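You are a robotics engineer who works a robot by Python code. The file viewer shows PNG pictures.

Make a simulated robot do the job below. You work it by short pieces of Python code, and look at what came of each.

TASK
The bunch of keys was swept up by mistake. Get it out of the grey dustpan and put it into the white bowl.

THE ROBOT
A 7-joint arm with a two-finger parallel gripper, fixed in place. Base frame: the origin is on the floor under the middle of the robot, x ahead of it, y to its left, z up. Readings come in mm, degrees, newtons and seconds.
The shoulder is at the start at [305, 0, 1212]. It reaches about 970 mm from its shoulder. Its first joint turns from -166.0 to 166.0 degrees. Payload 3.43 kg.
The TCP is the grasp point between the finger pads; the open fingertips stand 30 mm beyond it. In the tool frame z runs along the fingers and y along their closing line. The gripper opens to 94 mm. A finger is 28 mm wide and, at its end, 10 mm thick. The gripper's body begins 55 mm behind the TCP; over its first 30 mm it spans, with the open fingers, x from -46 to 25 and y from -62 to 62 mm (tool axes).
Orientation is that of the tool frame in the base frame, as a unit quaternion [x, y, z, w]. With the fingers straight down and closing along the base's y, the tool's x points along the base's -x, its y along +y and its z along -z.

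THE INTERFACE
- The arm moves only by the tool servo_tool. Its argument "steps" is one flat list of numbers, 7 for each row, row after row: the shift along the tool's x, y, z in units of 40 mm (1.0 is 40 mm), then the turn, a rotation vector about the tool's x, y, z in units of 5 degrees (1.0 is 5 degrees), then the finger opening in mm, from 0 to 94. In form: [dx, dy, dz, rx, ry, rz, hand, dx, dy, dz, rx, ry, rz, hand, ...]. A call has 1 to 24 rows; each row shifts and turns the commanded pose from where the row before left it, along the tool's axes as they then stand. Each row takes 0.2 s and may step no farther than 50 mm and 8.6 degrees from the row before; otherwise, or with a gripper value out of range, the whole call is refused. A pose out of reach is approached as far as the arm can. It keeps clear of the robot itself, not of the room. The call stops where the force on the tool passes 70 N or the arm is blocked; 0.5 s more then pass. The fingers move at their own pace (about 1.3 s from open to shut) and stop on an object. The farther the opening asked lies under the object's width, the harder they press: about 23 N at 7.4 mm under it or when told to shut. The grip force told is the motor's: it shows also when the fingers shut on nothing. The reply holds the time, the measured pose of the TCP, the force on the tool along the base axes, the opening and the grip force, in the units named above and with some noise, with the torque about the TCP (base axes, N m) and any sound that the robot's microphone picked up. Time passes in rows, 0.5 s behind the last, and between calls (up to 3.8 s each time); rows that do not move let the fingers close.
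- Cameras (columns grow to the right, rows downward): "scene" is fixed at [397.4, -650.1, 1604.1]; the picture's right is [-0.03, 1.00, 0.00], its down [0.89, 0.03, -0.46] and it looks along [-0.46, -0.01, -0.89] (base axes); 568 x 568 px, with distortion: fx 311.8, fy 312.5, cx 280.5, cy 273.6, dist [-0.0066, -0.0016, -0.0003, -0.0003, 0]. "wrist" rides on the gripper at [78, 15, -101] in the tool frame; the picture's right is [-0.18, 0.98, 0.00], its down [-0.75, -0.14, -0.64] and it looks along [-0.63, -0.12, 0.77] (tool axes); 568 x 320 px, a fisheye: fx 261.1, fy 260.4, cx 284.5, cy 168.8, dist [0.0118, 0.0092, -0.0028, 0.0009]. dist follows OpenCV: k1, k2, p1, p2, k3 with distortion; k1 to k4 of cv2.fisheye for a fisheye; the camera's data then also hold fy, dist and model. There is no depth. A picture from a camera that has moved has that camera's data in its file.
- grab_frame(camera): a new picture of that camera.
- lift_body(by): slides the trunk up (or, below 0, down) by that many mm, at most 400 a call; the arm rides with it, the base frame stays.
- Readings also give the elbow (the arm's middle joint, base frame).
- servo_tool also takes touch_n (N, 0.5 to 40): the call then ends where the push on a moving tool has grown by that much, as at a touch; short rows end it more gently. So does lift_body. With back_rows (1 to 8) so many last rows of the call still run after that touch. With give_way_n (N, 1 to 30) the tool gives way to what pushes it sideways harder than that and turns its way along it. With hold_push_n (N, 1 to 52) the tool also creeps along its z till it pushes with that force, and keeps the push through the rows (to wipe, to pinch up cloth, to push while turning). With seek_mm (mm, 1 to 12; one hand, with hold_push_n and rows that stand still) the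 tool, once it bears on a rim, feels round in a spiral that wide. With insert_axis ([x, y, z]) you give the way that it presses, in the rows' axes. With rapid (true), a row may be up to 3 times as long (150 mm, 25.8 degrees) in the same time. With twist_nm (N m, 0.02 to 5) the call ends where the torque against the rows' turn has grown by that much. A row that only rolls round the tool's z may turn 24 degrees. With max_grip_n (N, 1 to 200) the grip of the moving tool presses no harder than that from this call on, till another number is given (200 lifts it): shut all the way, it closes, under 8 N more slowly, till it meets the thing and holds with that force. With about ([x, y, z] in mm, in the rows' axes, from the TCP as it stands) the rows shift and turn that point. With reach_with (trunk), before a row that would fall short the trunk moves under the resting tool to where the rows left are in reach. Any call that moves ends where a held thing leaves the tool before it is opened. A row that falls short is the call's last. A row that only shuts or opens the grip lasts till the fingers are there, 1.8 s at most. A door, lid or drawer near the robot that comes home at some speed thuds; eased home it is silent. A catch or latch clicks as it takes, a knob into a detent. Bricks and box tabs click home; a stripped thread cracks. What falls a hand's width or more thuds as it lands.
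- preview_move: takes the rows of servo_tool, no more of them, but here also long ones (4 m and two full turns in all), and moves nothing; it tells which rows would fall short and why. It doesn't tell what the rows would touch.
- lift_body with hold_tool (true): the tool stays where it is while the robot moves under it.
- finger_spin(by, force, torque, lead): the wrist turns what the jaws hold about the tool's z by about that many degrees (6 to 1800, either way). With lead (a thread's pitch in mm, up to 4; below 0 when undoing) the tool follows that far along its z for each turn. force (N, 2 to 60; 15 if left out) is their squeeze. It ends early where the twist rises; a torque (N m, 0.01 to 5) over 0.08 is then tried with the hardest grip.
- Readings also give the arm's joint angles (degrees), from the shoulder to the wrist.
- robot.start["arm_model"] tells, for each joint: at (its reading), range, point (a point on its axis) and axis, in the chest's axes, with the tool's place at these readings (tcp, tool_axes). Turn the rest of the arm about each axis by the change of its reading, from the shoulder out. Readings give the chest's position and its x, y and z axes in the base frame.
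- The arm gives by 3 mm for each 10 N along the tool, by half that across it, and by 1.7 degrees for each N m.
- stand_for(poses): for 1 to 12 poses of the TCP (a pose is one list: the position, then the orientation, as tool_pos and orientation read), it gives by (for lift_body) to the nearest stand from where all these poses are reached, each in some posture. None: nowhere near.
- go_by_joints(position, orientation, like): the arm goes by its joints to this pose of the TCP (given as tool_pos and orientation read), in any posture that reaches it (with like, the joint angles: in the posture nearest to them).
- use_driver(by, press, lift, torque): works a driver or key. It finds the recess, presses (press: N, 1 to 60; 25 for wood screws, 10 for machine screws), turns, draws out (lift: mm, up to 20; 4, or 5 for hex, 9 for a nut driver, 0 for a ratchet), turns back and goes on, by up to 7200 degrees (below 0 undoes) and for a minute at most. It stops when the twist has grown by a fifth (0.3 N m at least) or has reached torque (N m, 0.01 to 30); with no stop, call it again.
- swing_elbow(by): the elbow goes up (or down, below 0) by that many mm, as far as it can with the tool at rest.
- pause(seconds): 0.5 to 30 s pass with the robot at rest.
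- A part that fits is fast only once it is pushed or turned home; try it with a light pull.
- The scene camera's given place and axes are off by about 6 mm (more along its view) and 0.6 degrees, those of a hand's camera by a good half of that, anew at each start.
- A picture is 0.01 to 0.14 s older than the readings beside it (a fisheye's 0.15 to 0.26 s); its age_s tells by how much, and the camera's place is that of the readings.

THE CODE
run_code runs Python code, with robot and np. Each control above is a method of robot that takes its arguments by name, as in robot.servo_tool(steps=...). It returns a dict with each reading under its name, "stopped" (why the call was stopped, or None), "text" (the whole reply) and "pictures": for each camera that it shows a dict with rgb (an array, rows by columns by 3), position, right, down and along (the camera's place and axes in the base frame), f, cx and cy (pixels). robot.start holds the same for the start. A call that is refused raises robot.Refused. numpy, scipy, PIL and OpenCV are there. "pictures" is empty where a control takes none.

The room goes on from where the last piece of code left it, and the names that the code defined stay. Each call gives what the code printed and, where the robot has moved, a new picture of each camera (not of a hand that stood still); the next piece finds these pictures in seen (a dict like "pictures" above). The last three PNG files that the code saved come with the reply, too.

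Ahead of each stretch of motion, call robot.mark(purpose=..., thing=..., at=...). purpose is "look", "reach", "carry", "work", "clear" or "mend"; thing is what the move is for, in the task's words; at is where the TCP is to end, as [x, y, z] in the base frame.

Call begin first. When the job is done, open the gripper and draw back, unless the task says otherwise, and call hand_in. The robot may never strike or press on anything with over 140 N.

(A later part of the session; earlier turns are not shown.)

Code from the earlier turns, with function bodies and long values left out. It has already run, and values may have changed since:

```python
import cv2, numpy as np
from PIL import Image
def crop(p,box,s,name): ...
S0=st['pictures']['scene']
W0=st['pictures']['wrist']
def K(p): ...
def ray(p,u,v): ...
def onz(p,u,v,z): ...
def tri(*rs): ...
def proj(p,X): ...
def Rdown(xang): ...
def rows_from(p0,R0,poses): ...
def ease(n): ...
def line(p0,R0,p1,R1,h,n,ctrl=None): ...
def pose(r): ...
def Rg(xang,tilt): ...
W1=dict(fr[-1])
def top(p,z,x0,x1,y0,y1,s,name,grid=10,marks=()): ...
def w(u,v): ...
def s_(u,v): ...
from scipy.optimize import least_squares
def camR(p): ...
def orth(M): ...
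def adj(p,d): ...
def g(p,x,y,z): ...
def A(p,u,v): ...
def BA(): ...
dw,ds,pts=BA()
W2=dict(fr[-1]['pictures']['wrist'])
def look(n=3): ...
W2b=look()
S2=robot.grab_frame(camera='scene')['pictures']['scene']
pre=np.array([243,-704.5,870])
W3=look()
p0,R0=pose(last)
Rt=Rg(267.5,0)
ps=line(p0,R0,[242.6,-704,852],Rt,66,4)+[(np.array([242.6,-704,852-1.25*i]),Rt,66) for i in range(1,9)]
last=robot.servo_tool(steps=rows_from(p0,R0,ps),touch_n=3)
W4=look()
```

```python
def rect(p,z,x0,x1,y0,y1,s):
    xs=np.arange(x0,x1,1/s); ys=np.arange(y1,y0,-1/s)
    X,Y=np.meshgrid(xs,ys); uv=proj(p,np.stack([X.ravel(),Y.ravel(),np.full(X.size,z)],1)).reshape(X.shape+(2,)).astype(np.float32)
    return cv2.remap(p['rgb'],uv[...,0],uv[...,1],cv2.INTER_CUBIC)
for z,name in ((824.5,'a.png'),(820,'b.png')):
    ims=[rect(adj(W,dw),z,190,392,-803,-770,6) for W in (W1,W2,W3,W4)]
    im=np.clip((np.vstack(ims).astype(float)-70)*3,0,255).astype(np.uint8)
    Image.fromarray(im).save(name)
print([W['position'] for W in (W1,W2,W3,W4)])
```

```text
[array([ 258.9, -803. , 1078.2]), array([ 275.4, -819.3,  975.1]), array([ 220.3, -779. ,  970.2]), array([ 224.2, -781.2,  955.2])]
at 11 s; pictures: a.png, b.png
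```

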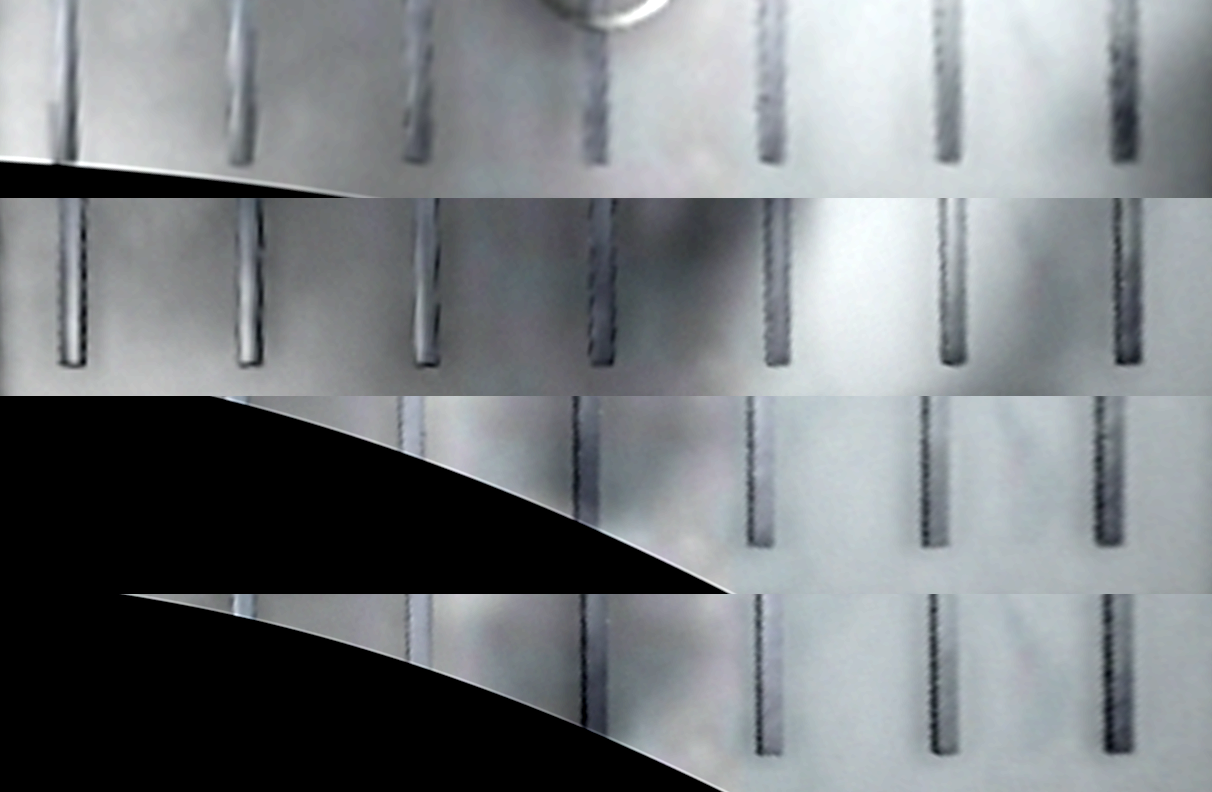

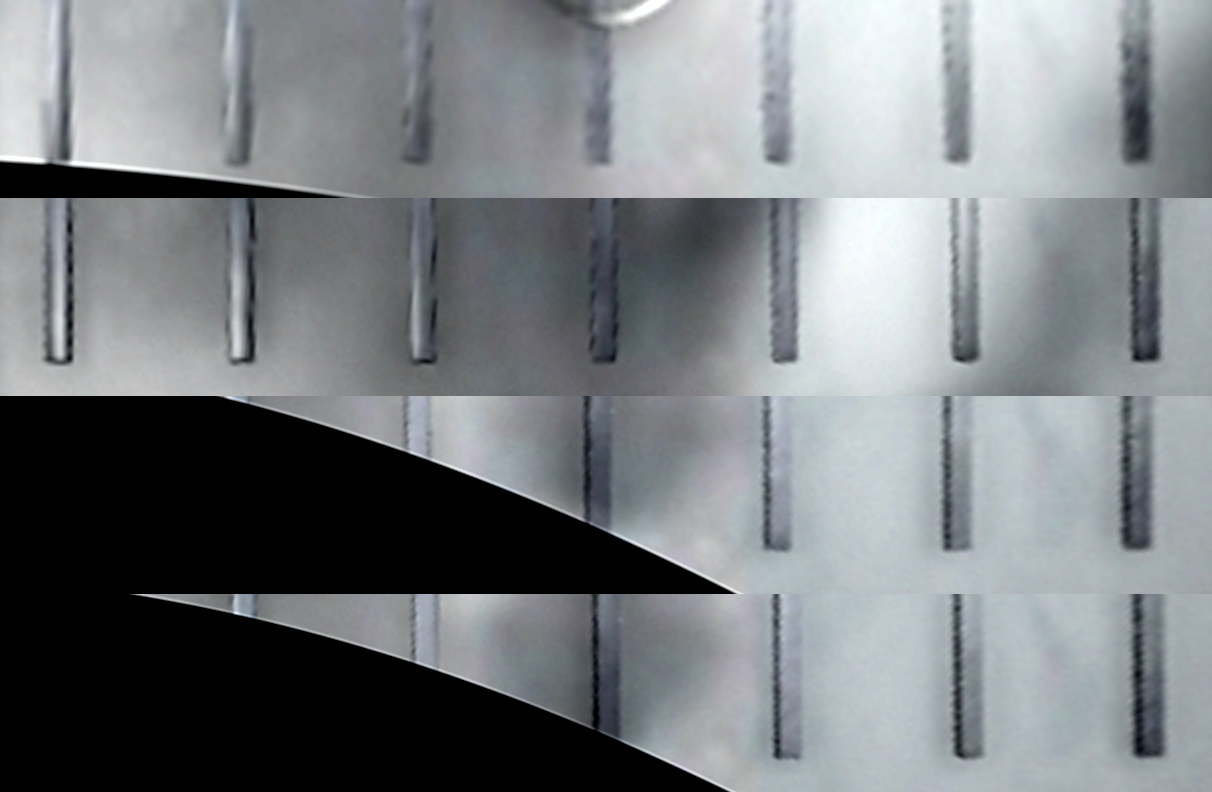

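```python
last=robot.servo_tool(steps=[0,0,0,0,0,0,0],max_grip_n=16)
print(last['text'])
W5=look()
crop(W5,(190,50,390,200),5,'c.png')
```

```text
time: 12.2
tool_pos: [242.5, -703.3, 854.3]
orientation: [-0.691, 0.723, -0.001, -0.003]
ft_force: [-0.3, 0.3, 2.3]
mean force: [-0.24, 0.11, 0.5]
torque: [-0.01, -0.04, 0.02]
width: 50.0
grasp_force: 13.9
joint angles: [72.5, 86.1, 111.4, 50.8, 79.4, 70.7, -29.6]
elbow: [392.2, -390.7, 1171.5]
joints allow a turn about the tool's z of: [200.0, -140.0]
trunk travel left (down, up): [-327.0, 163.0]
chest position: [305.8, -0.8, 1210.8]
chest axes: [[1.0, 0.0, -0.0011], [0.0, 1.0, 0.0011], [0.0011, -0.0011, 1.0]]
at 12 s; pictures: scene, wrist, c.png
```

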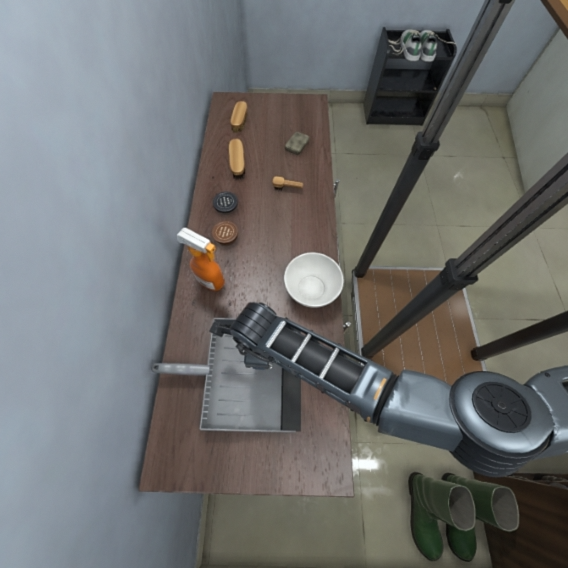

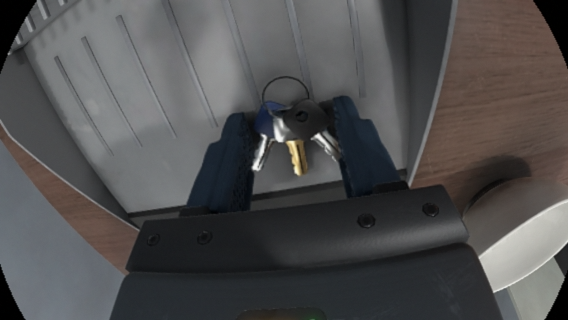

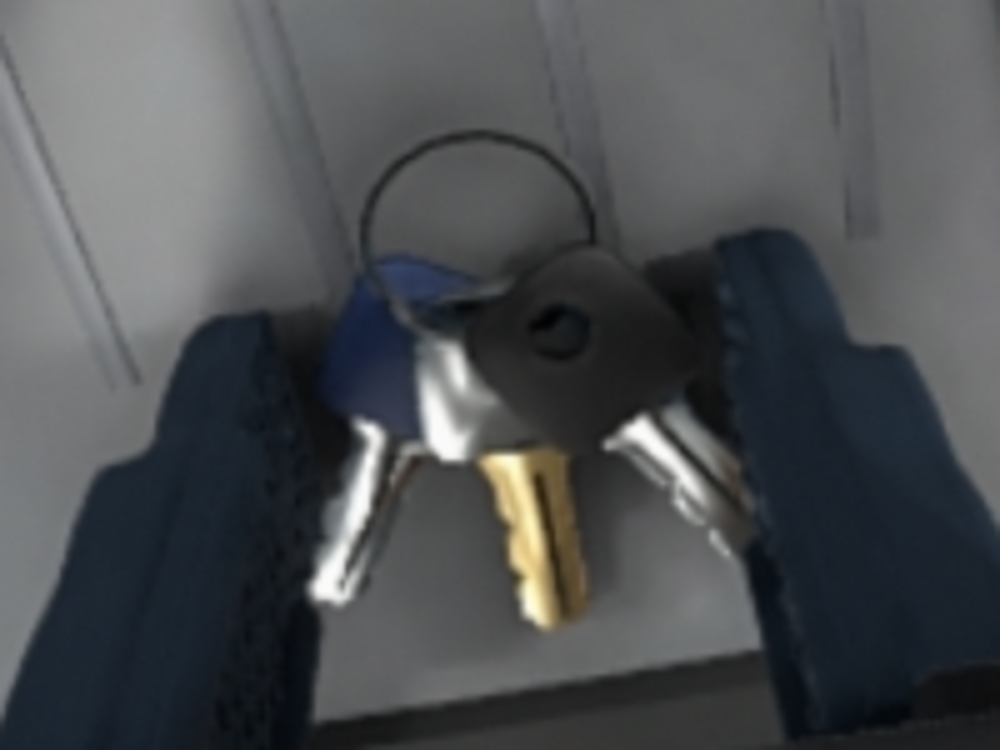

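```python
Sa=adj(S0,ds); W0a=adj(W0,dw); W1a=adj(W1,dw)
rim=[(Sa,(140+u/5-.5,230+v/5-.5)) for u,v in [(721,243),(1019,250),(865,111),(870,388),(762,152),(975,155),(765,343),(978,343)]]
rim+=[(W0a,(190+u/7-.5,85+v/7-.5)) for u,v in [(430,113),(785,400),(470,668),(215,580),(150,260),(680,205),(700,585)]]
rim+=[(W1a,(100+u/3-.5,v/3-.5)) for u,v in [(1277,510),(1210,438),(1115,701),(1035,545),(1225,630)]]
def rr(v): return [np.linalg.norm(onz(p,*uv,v[2])[:2]-v[:2])-v[3] for p,uv in rim]
s=least_squares(rr,[60,-577,890,75]); print('rim',s.x,np.array(rr(s.x)))
print([onz(W0a,190+u/7-.5,85+v/7-.5,827) for u,v in [(331,290),(612,275),(480,405),(472,280)]])
p0,R0=pose(last)
robot.mark(purpose="carry",thing="bunch of keys",at=[61,-577,864])
last=robot.servo_tool(steps=rows_from(p0,R0,line(p0,R0,p0+[-3,2,45],R0,0,5,ctrl=p0+[0,0,22])))
print(last['text'])
W6=look()
crop(W6,(190,50,390,200),5,'c.png')
```

```text
rim [  62.6 -577.   885.1   75.5] [-1.4  1.3  1.2  2.3 -1.6  1.7  0.3 -0.2 -0.1 -0.8 -0.6  1.3  0.  -1.2
 -1.5 -1.3  0.7 -2.  -0.4  2.1]
[array([  56.1, -612.3,  827. ]), array([  65.3, -542.2,  827. ]), array([  97.3, -583.6,  827. ]), array([  60.3, -576.6,  827. ])]
time: 13.2
tool_pos: [241.2, -703.6, 871.7]
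orientation: [-0.69, 0.724, -0.002, 0.0]
ft_force: [-0.3, 0.3, 0.3]
torque: [0.0, 0.0, 0.01]
width: 30.8
grasp_force: 0.1
joint angles: [72.2, 87.6, 111.0, 51.8, 78.9, 72.0, -30.2]
elbow: [390.4, -392.5, 1180.6]
joints allow a turn about the tool's z of: [200.0, -140.0]
trunk travel left (down, up): [-327.0, 163.0]
chest position: [305.8, -0.8, 1210.8]
chest axes: [[1.0, 0.0, -0.001], [0.0, 1.0, 0.0012], [0.001, -0.0012, 1.0]]
stopped in row 3: the held thing left the tool; the commanded pose is now the measured one
at 14 s; pictures: scene, wrist, c.png
```

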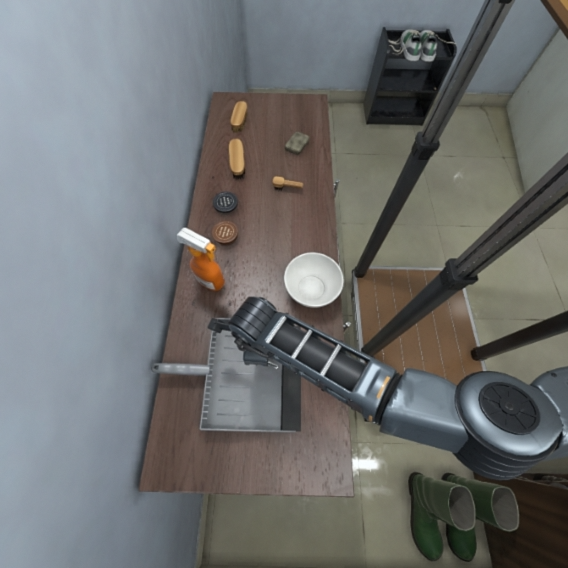

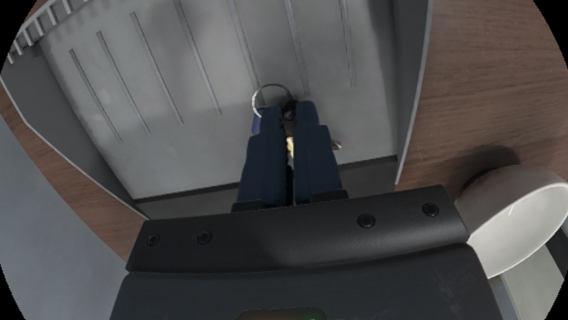

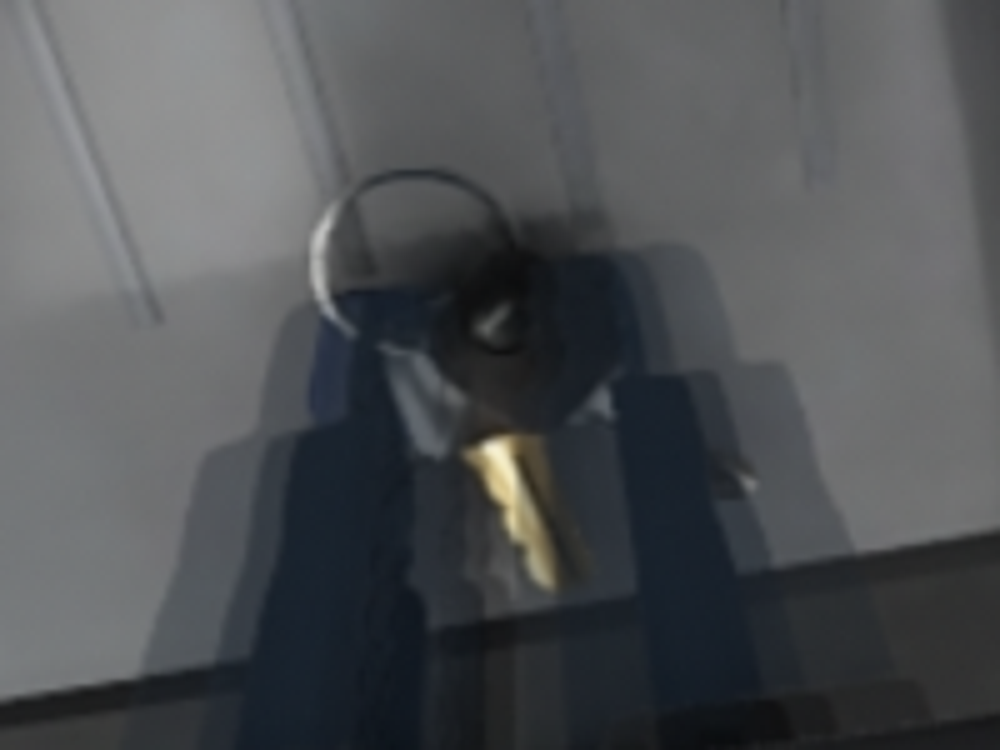

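```python
W6b=look()
top(adj(W6b,dw),827,190,310,-750,-640,8,'a.png',marks=[last['tool_pos']])
top(adj(W6,dw),827,190,310,-750,-640,8,'b.png',marks=[last['tool_pos']])
top(adj(W5,dw),827,190,310,-750,-640,8,'c.png',marks=[[242.5,-703.3]])
print(last['pictures'].keys())
```

```text
dict_keys([])
at 14 s; pictures: a.png, b.png, c.png
```

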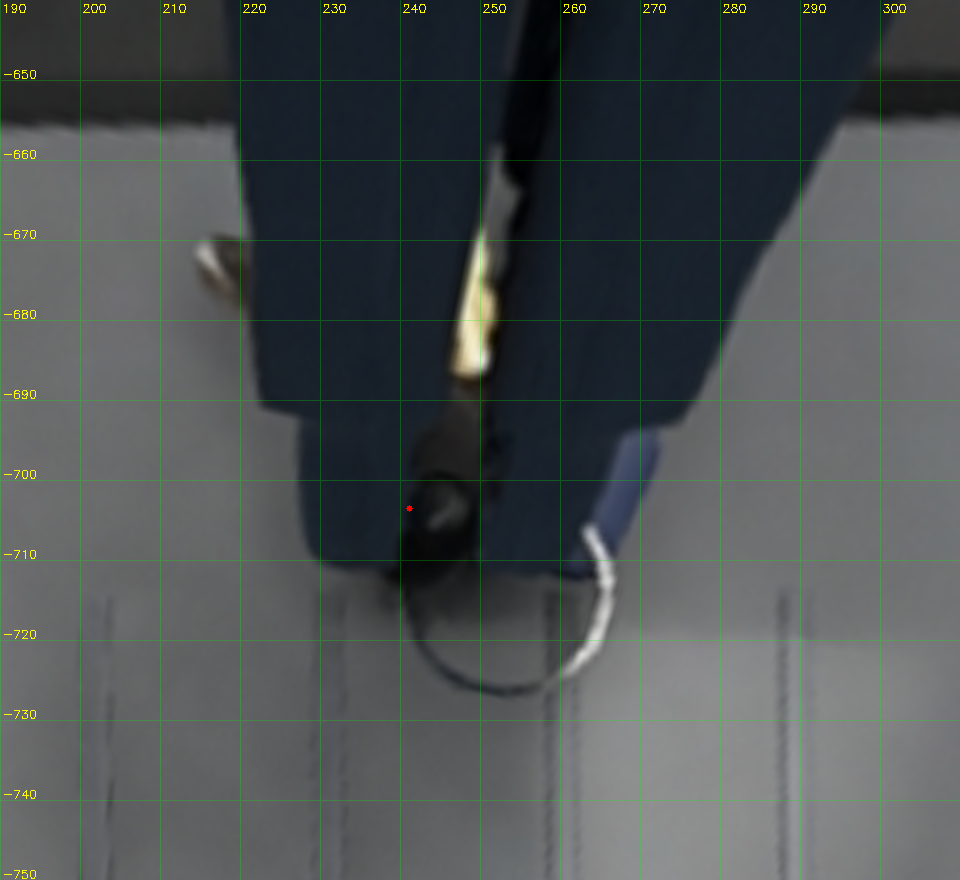

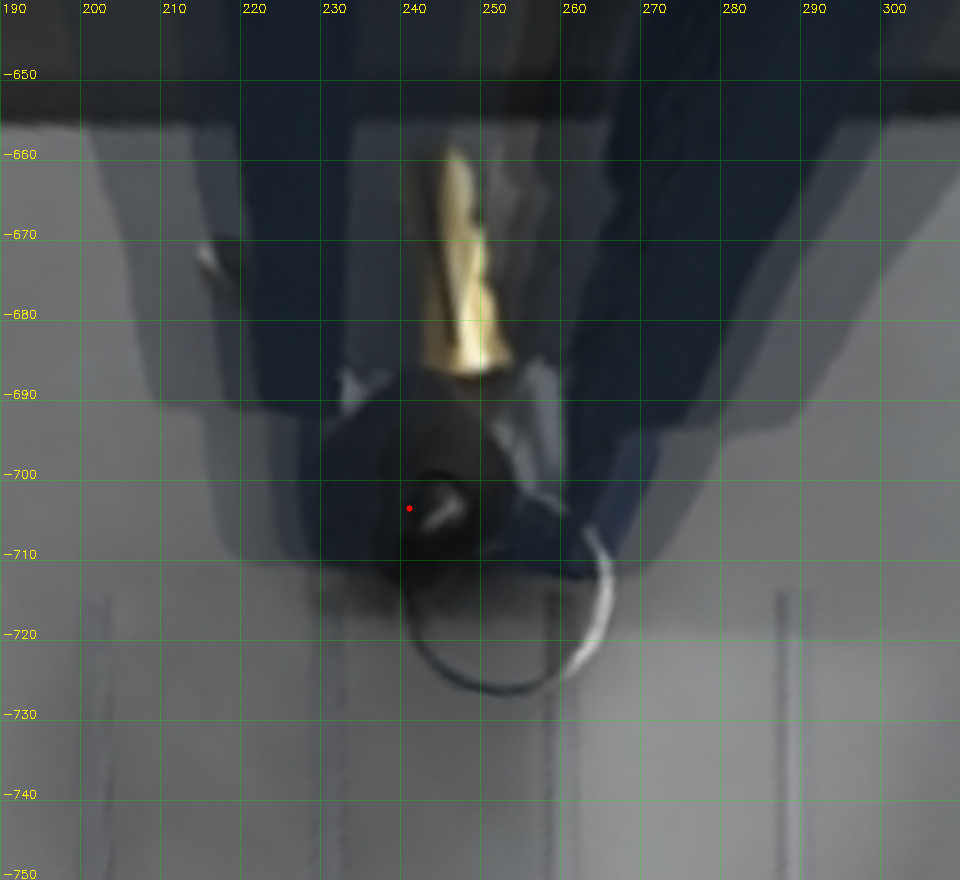

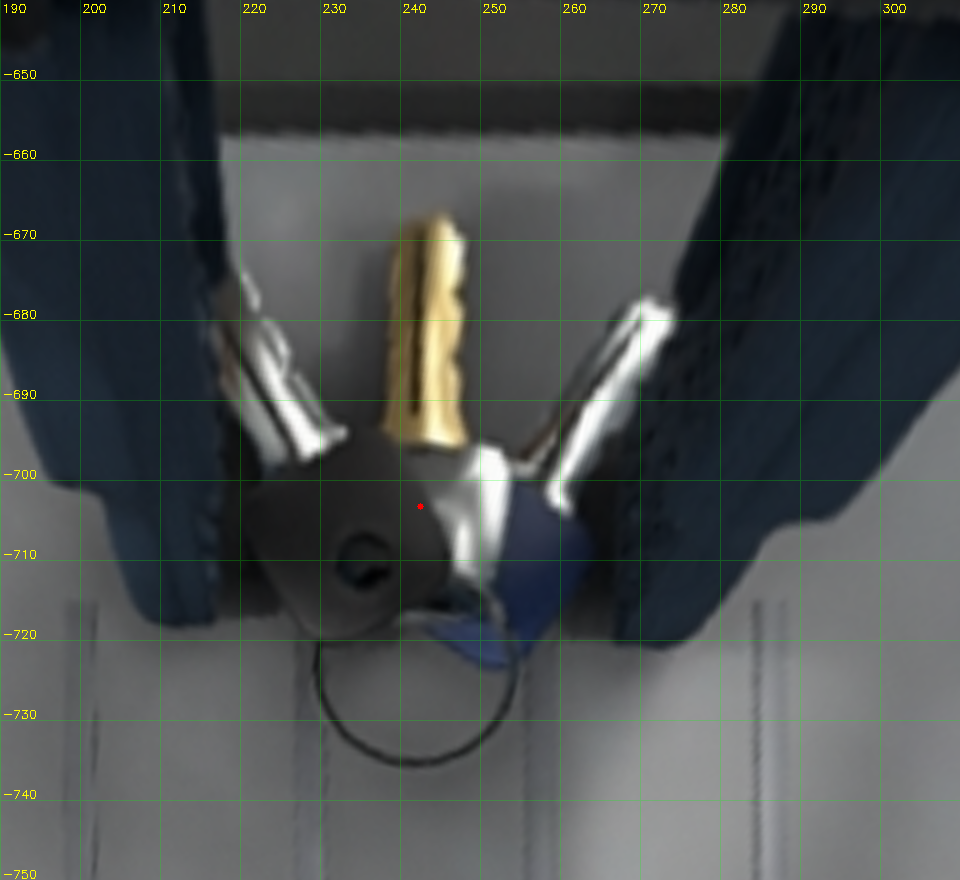

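```python
p0,R0=pose(last)
Rt=Rg(278.5,0)
robot.mark(purpose="mend",thing="bunch of keys",at=[252,-705,854])
last=robot.servo_tool(steps=rows_from(p0,R0,line(p0,R0,[252,-705,871],Rt,62,6)))
print(last['text'])
look(2)
W7=look()
top(adj(W7,dw),827,190,310,-750,-640,8,'a.png',marks=[last['tool_pos']])
crop(W7,(190,50,390,200),5,'c.png')
```

```text
time: 15.8
tool_pos: [253.0, -705.9, 870.8]
orientation: [0.758, -0.652, -0.002, 0.001]
ft_force: [-0.4, -0.1, 0.7]
torque: [0.02, -0.02, 0.0]
width: 61.7
grasp_force: 0.1
joint angles: [71.6, 87.5, 111.2, 51.1, 78.2, 72.0, -39.9]
elbow: [395.5, -394.0, 1178.9]
joints allow a turn about the tool's z of: [210.0, -130.0]
trunk travel left (down, up): [-327.0, 163.0]
chest position: [305.8, -0.8, 1210.8]
chest axes: [[1.0, 0.0, -0.0011], [0.0, 1.0, 0.0012], [0.0011, -0.0012, 1.0]]
at 16 s; pictures: scene, wrist, a.png, c.png
```

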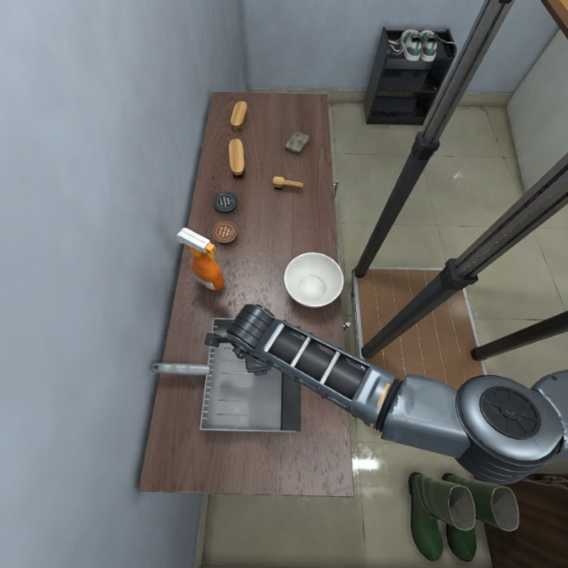

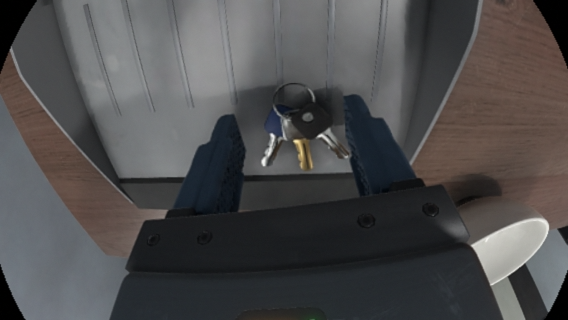

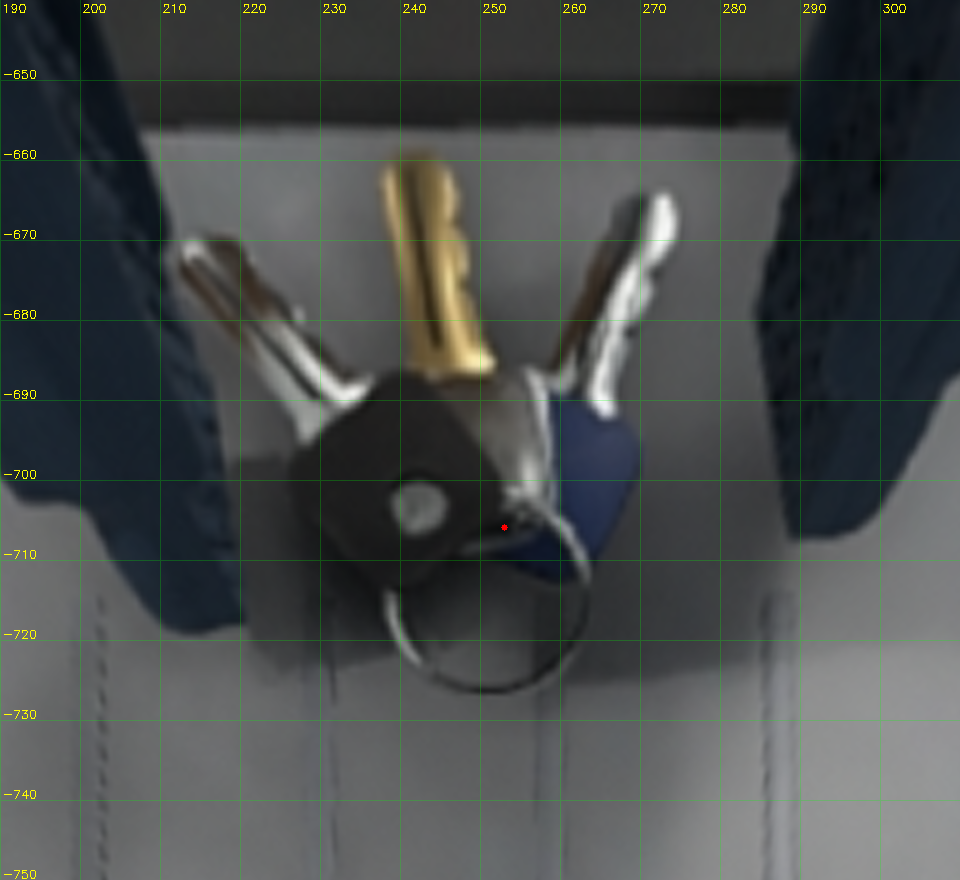

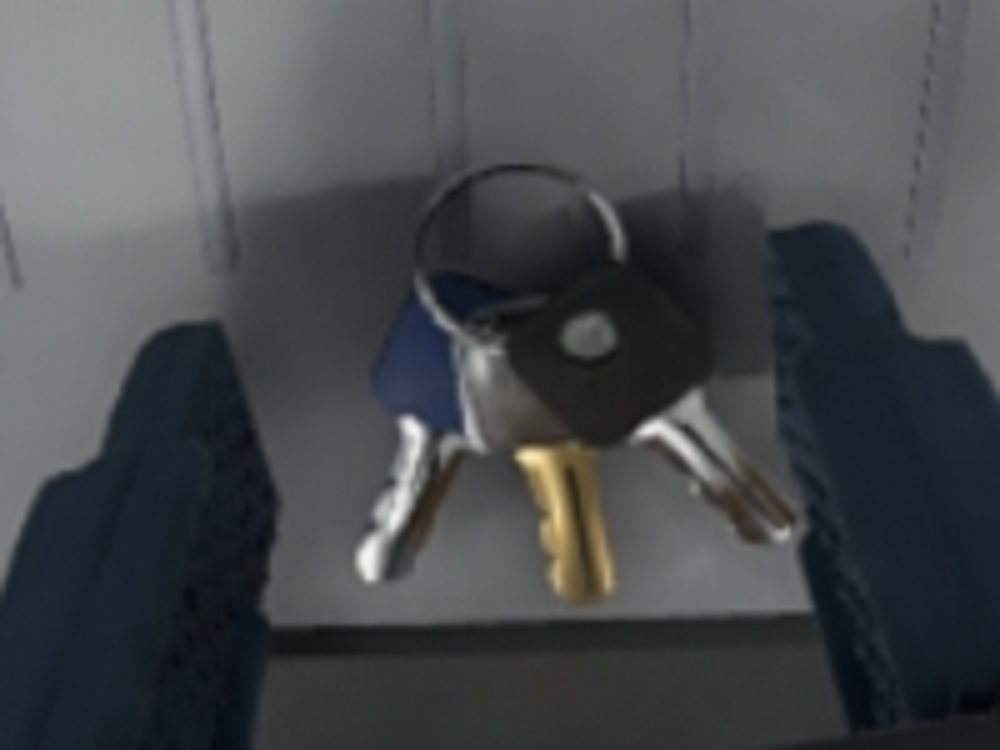

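```python
p0,R0=pose(last)
G=np.array([249.7,-705.6,856.5])
ps=line(p0,R0,G,Rt,62,4,ctrl=[250,-705.6,866])+[(G-[0,0,0.8*i],Rt,62) for i in range(1,10)]
last=robot.servo_tool(steps=rows_from(p0,R0,ps),touch_n=4)
print(last['text'])
look(1)
W8=look()
top(adj(W8,dw),826,190,310,-750,-640,8,'a.png',marks=[last['tool_pos']])
crop(W8,(190,50,390,200),5,'c.png')
```

```text
time: 18.5
tool_pos: [249.4, -707.2, 855.1]
orientation: [0.757, -0.653, 0.001, -0.002]
ft_force: [-1.4, -0.1, -0.2]
torque: [0.06, 0.01, -0.01]
width: 61.8
grasp_force: 0.0
joint angles: [72.6, 86.1, 111.7, 49.6, 78.8, 71.0, -39.6]
elbow: [394.4, -393.5, 1169.8]
joints allow a turn about the tool's z of: [210.0, -130.0]
trunk travel left (down, up): [-327.0, 163.0]
chest position: [305.8, -0.8, 1210.7]
chest axes: [[1.0, 0.0, -0.0011], [0.0, 1.0, 0.0012], [0.0011, -0.0012, 1.0]]
stopped in row 11: the force on the tool changed by as much as was asked; the commanded pose now lies on the row's line, as far along as the tool got
at 18 s; pictures: scene, wrist, a.png, c.png
```

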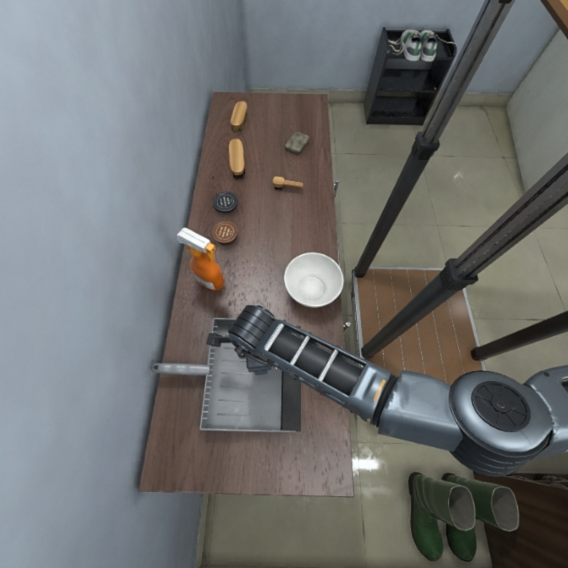

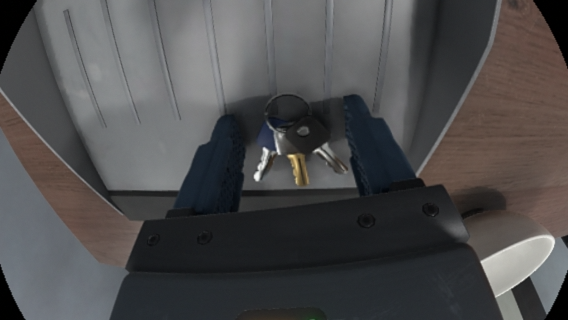

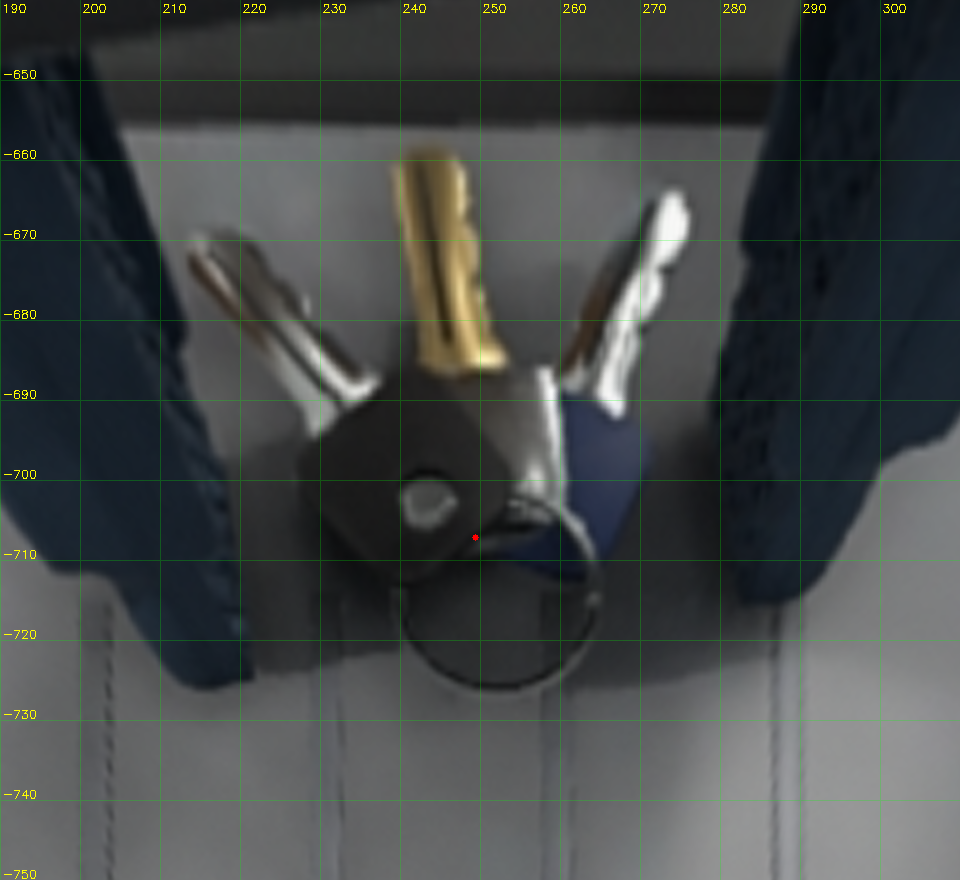

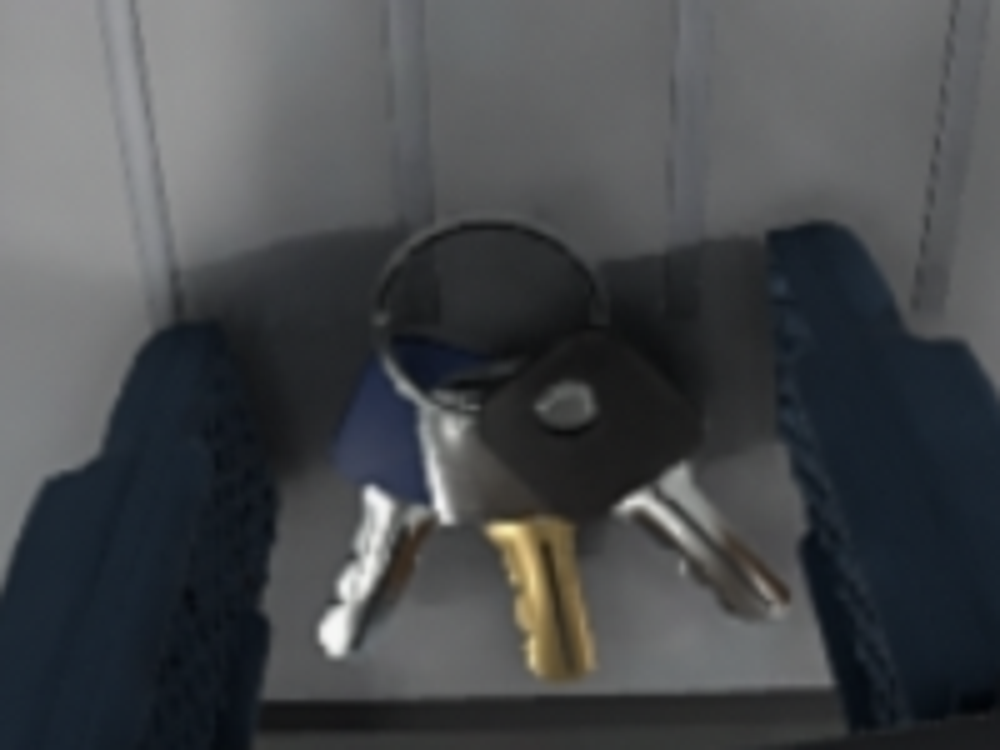

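```python
last=robot.servo_tool(steps=[0,0,0.9/40,0,0,0,0]+[0,0,0,0,0,0,0]*6,max_grip_n=16)
print(last['text'])
look(1)
W9=look()
top(adj(W9,dw),826,190,310,-750,-640,8,'a.png',marks=[last['tool_pos']])
crop(W9,(190,50,390,200),5,'c.png')
```

```text
time: 20.8
tool_pos: [249.7, -707.1, 855.1]
orientation: [0.758, -0.652, 0.003, 0.0]
ft_force: [0.0, 0.0, 3.6]
mean force: [0.31, 0.24, 2.47]
torque: [0.0, 0.02, 0.01]
width: 49.7
grasp_force: 14.9
joint angles: [72.4, 86.1, 111.8, 50.0, 79.0, 70.8, -39.9]
elbow: [394.4, -393.5, 1169.8]
joints allow a turn about the tool's z of: [210.0, -130.0]
trunk travel left (down, up): [-327.0, 163.0]
chest position: [305.8, -0.7, 1210.8]
chest axes: [[1.0, 0.0, -0.0011], [0.0, 1.0, 0.0011], [0.0011, -0.0011, 1.0]]
at 21 s; pictures: scene, wrist, a.png, c.png
```

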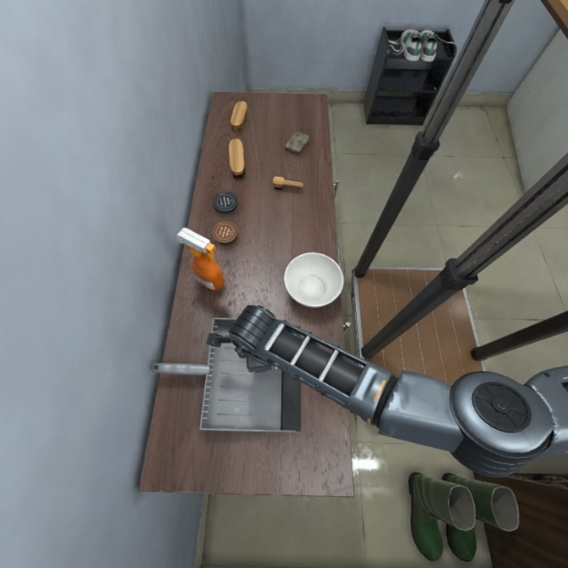

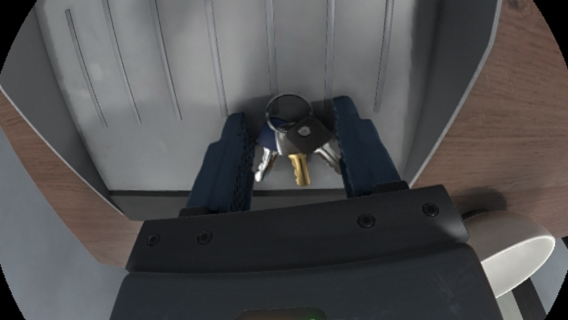

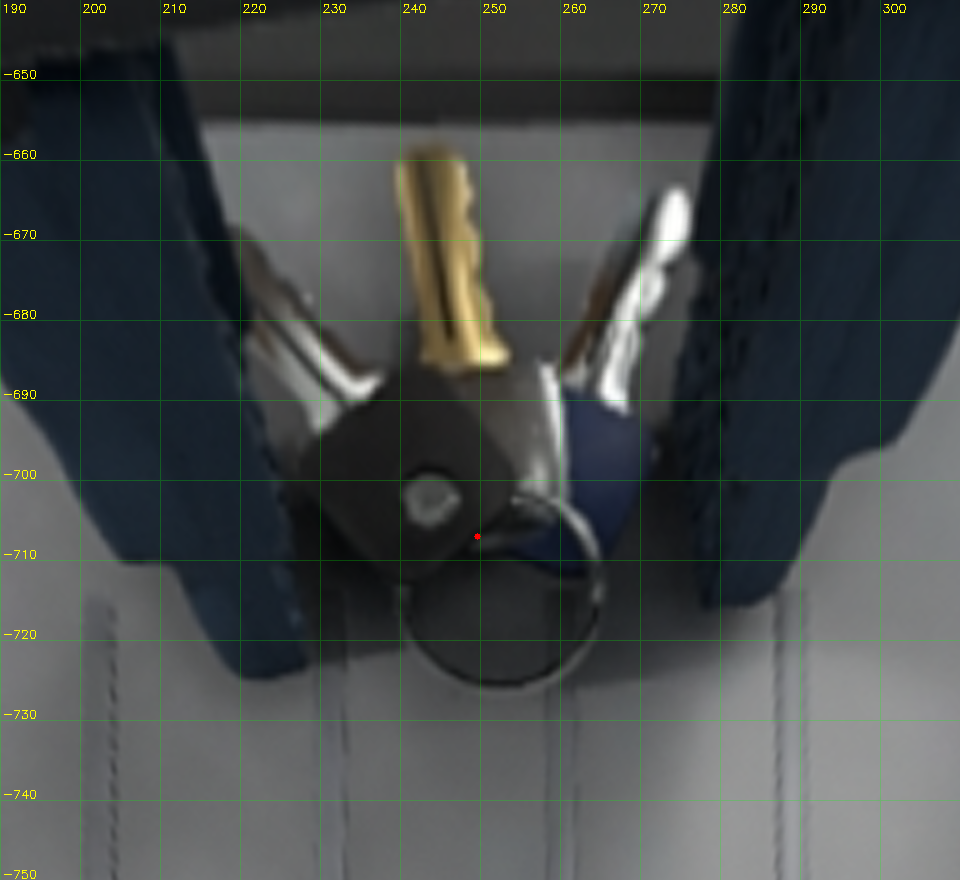

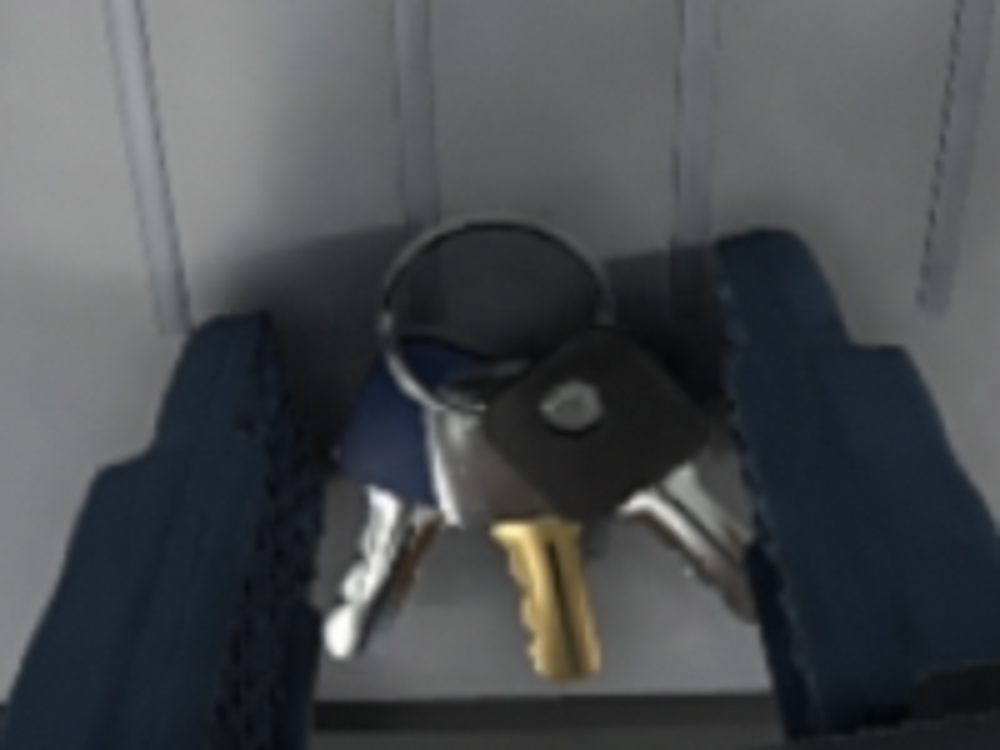

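```python
W9=look(10)
def gam(p,g=0.5): return dict(p,rgb=(255*(p['rgb']/255.)**g).astype(np.uint8))
crop(gam(W9),(225,85,365,195),8,'a.png')
crop(gam(W5),(225,70,365,180),8,'b.png')
crop(gam(W2b),(300,110,390,200),10,'c.png')
```

```text
at 21 s; pictures: a.png, b.png, c.png
```

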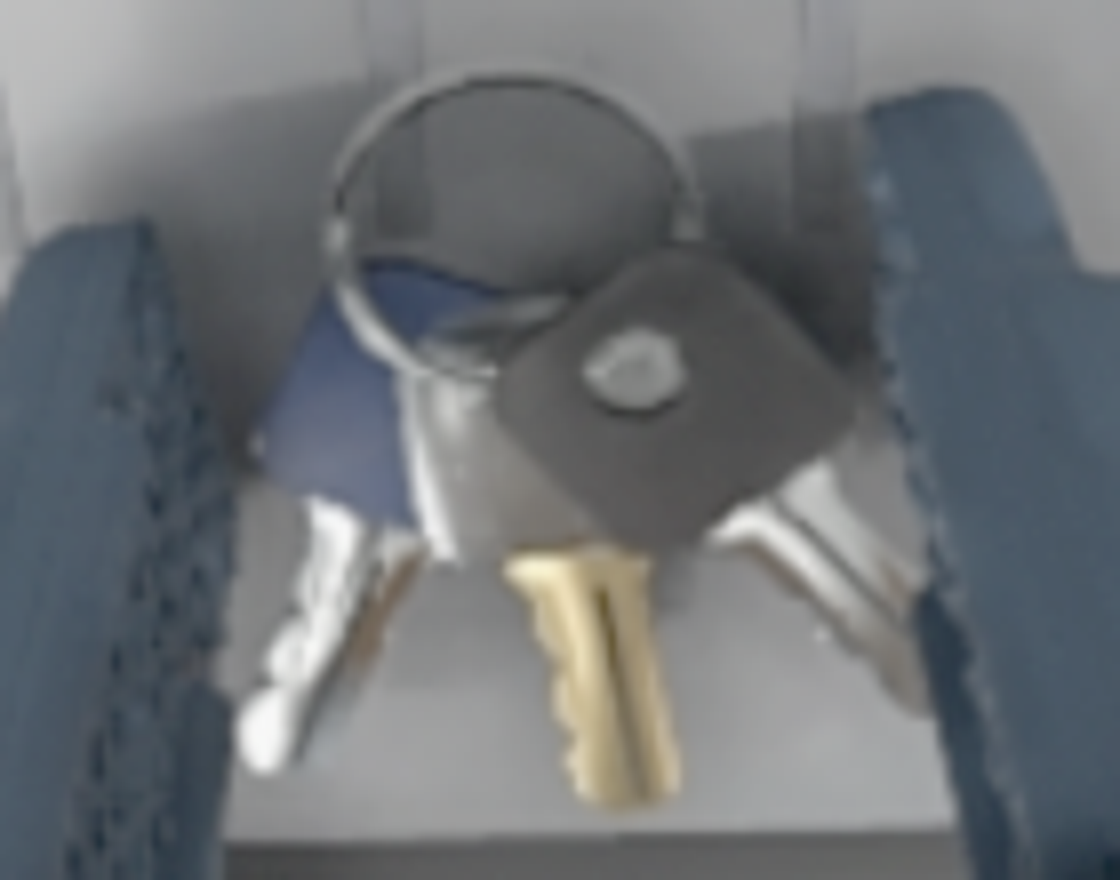

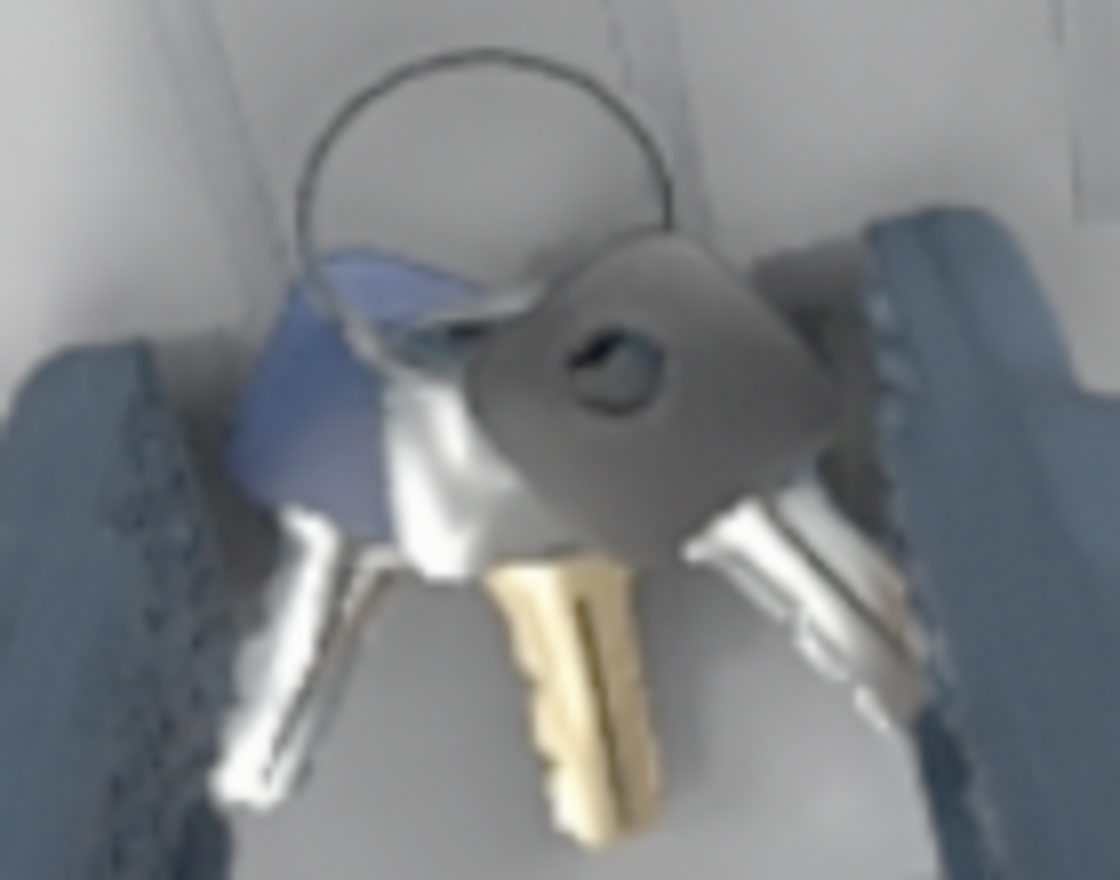

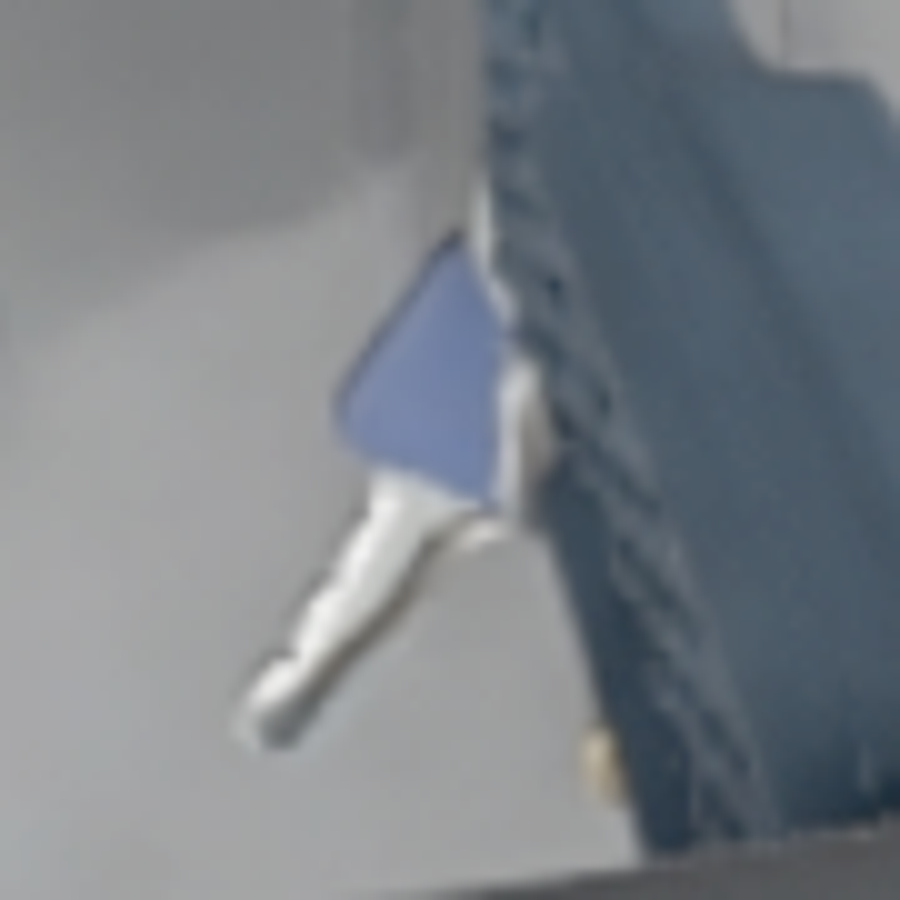

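```python
robot.mark(purpose="carry",thing="bunch of keys",at=[62,-577,864])
steps=[]
for d in (0,0,0.6,0.8,1.2,1.8,2.5,3.5,4.5,5): steps+=[0,0,-d/40,0,0,0,0]
last=robot.servo_tool(steps=steps,max_grip_n=7)
print(last['text'])
look(1)
W10=look()
crop(gam(W10,0.7),(190,50,390,200),5,'c.png')
```

```text
time: 22.5
tool_pos: [249.9, -705.4, 860.4]
orientation: [0.759, -0.651, 0.001, 0.0]
ft_force: [-1.1, 0.8, -0.7]
torque: [0.03, 0.01, 0.0]
width: 46.5
grasp_force: 0.1
joint angles: [72.2, 86.7, 111.6, 50.5, 78.8, 71.3, -40.1]
elbow: [394.9, -392.9, 1174.1]
joints allow a turn about the tool's z of: [210.0, -130.0]
trunk travel left (down, up): [-327.0, 163.0]
chest position: [305.8, -0.8, 1210.8]
chest axes: [[1.0, 0.0, -0.0011], [0.0, 1.0, 0.0012], [0.0011, -0.0012, 1.0]]
stopped in row 8: the held thing left the tool; the commanded pose is now the measured one
at 24 s; pictures: scene, wrist, c.png
```

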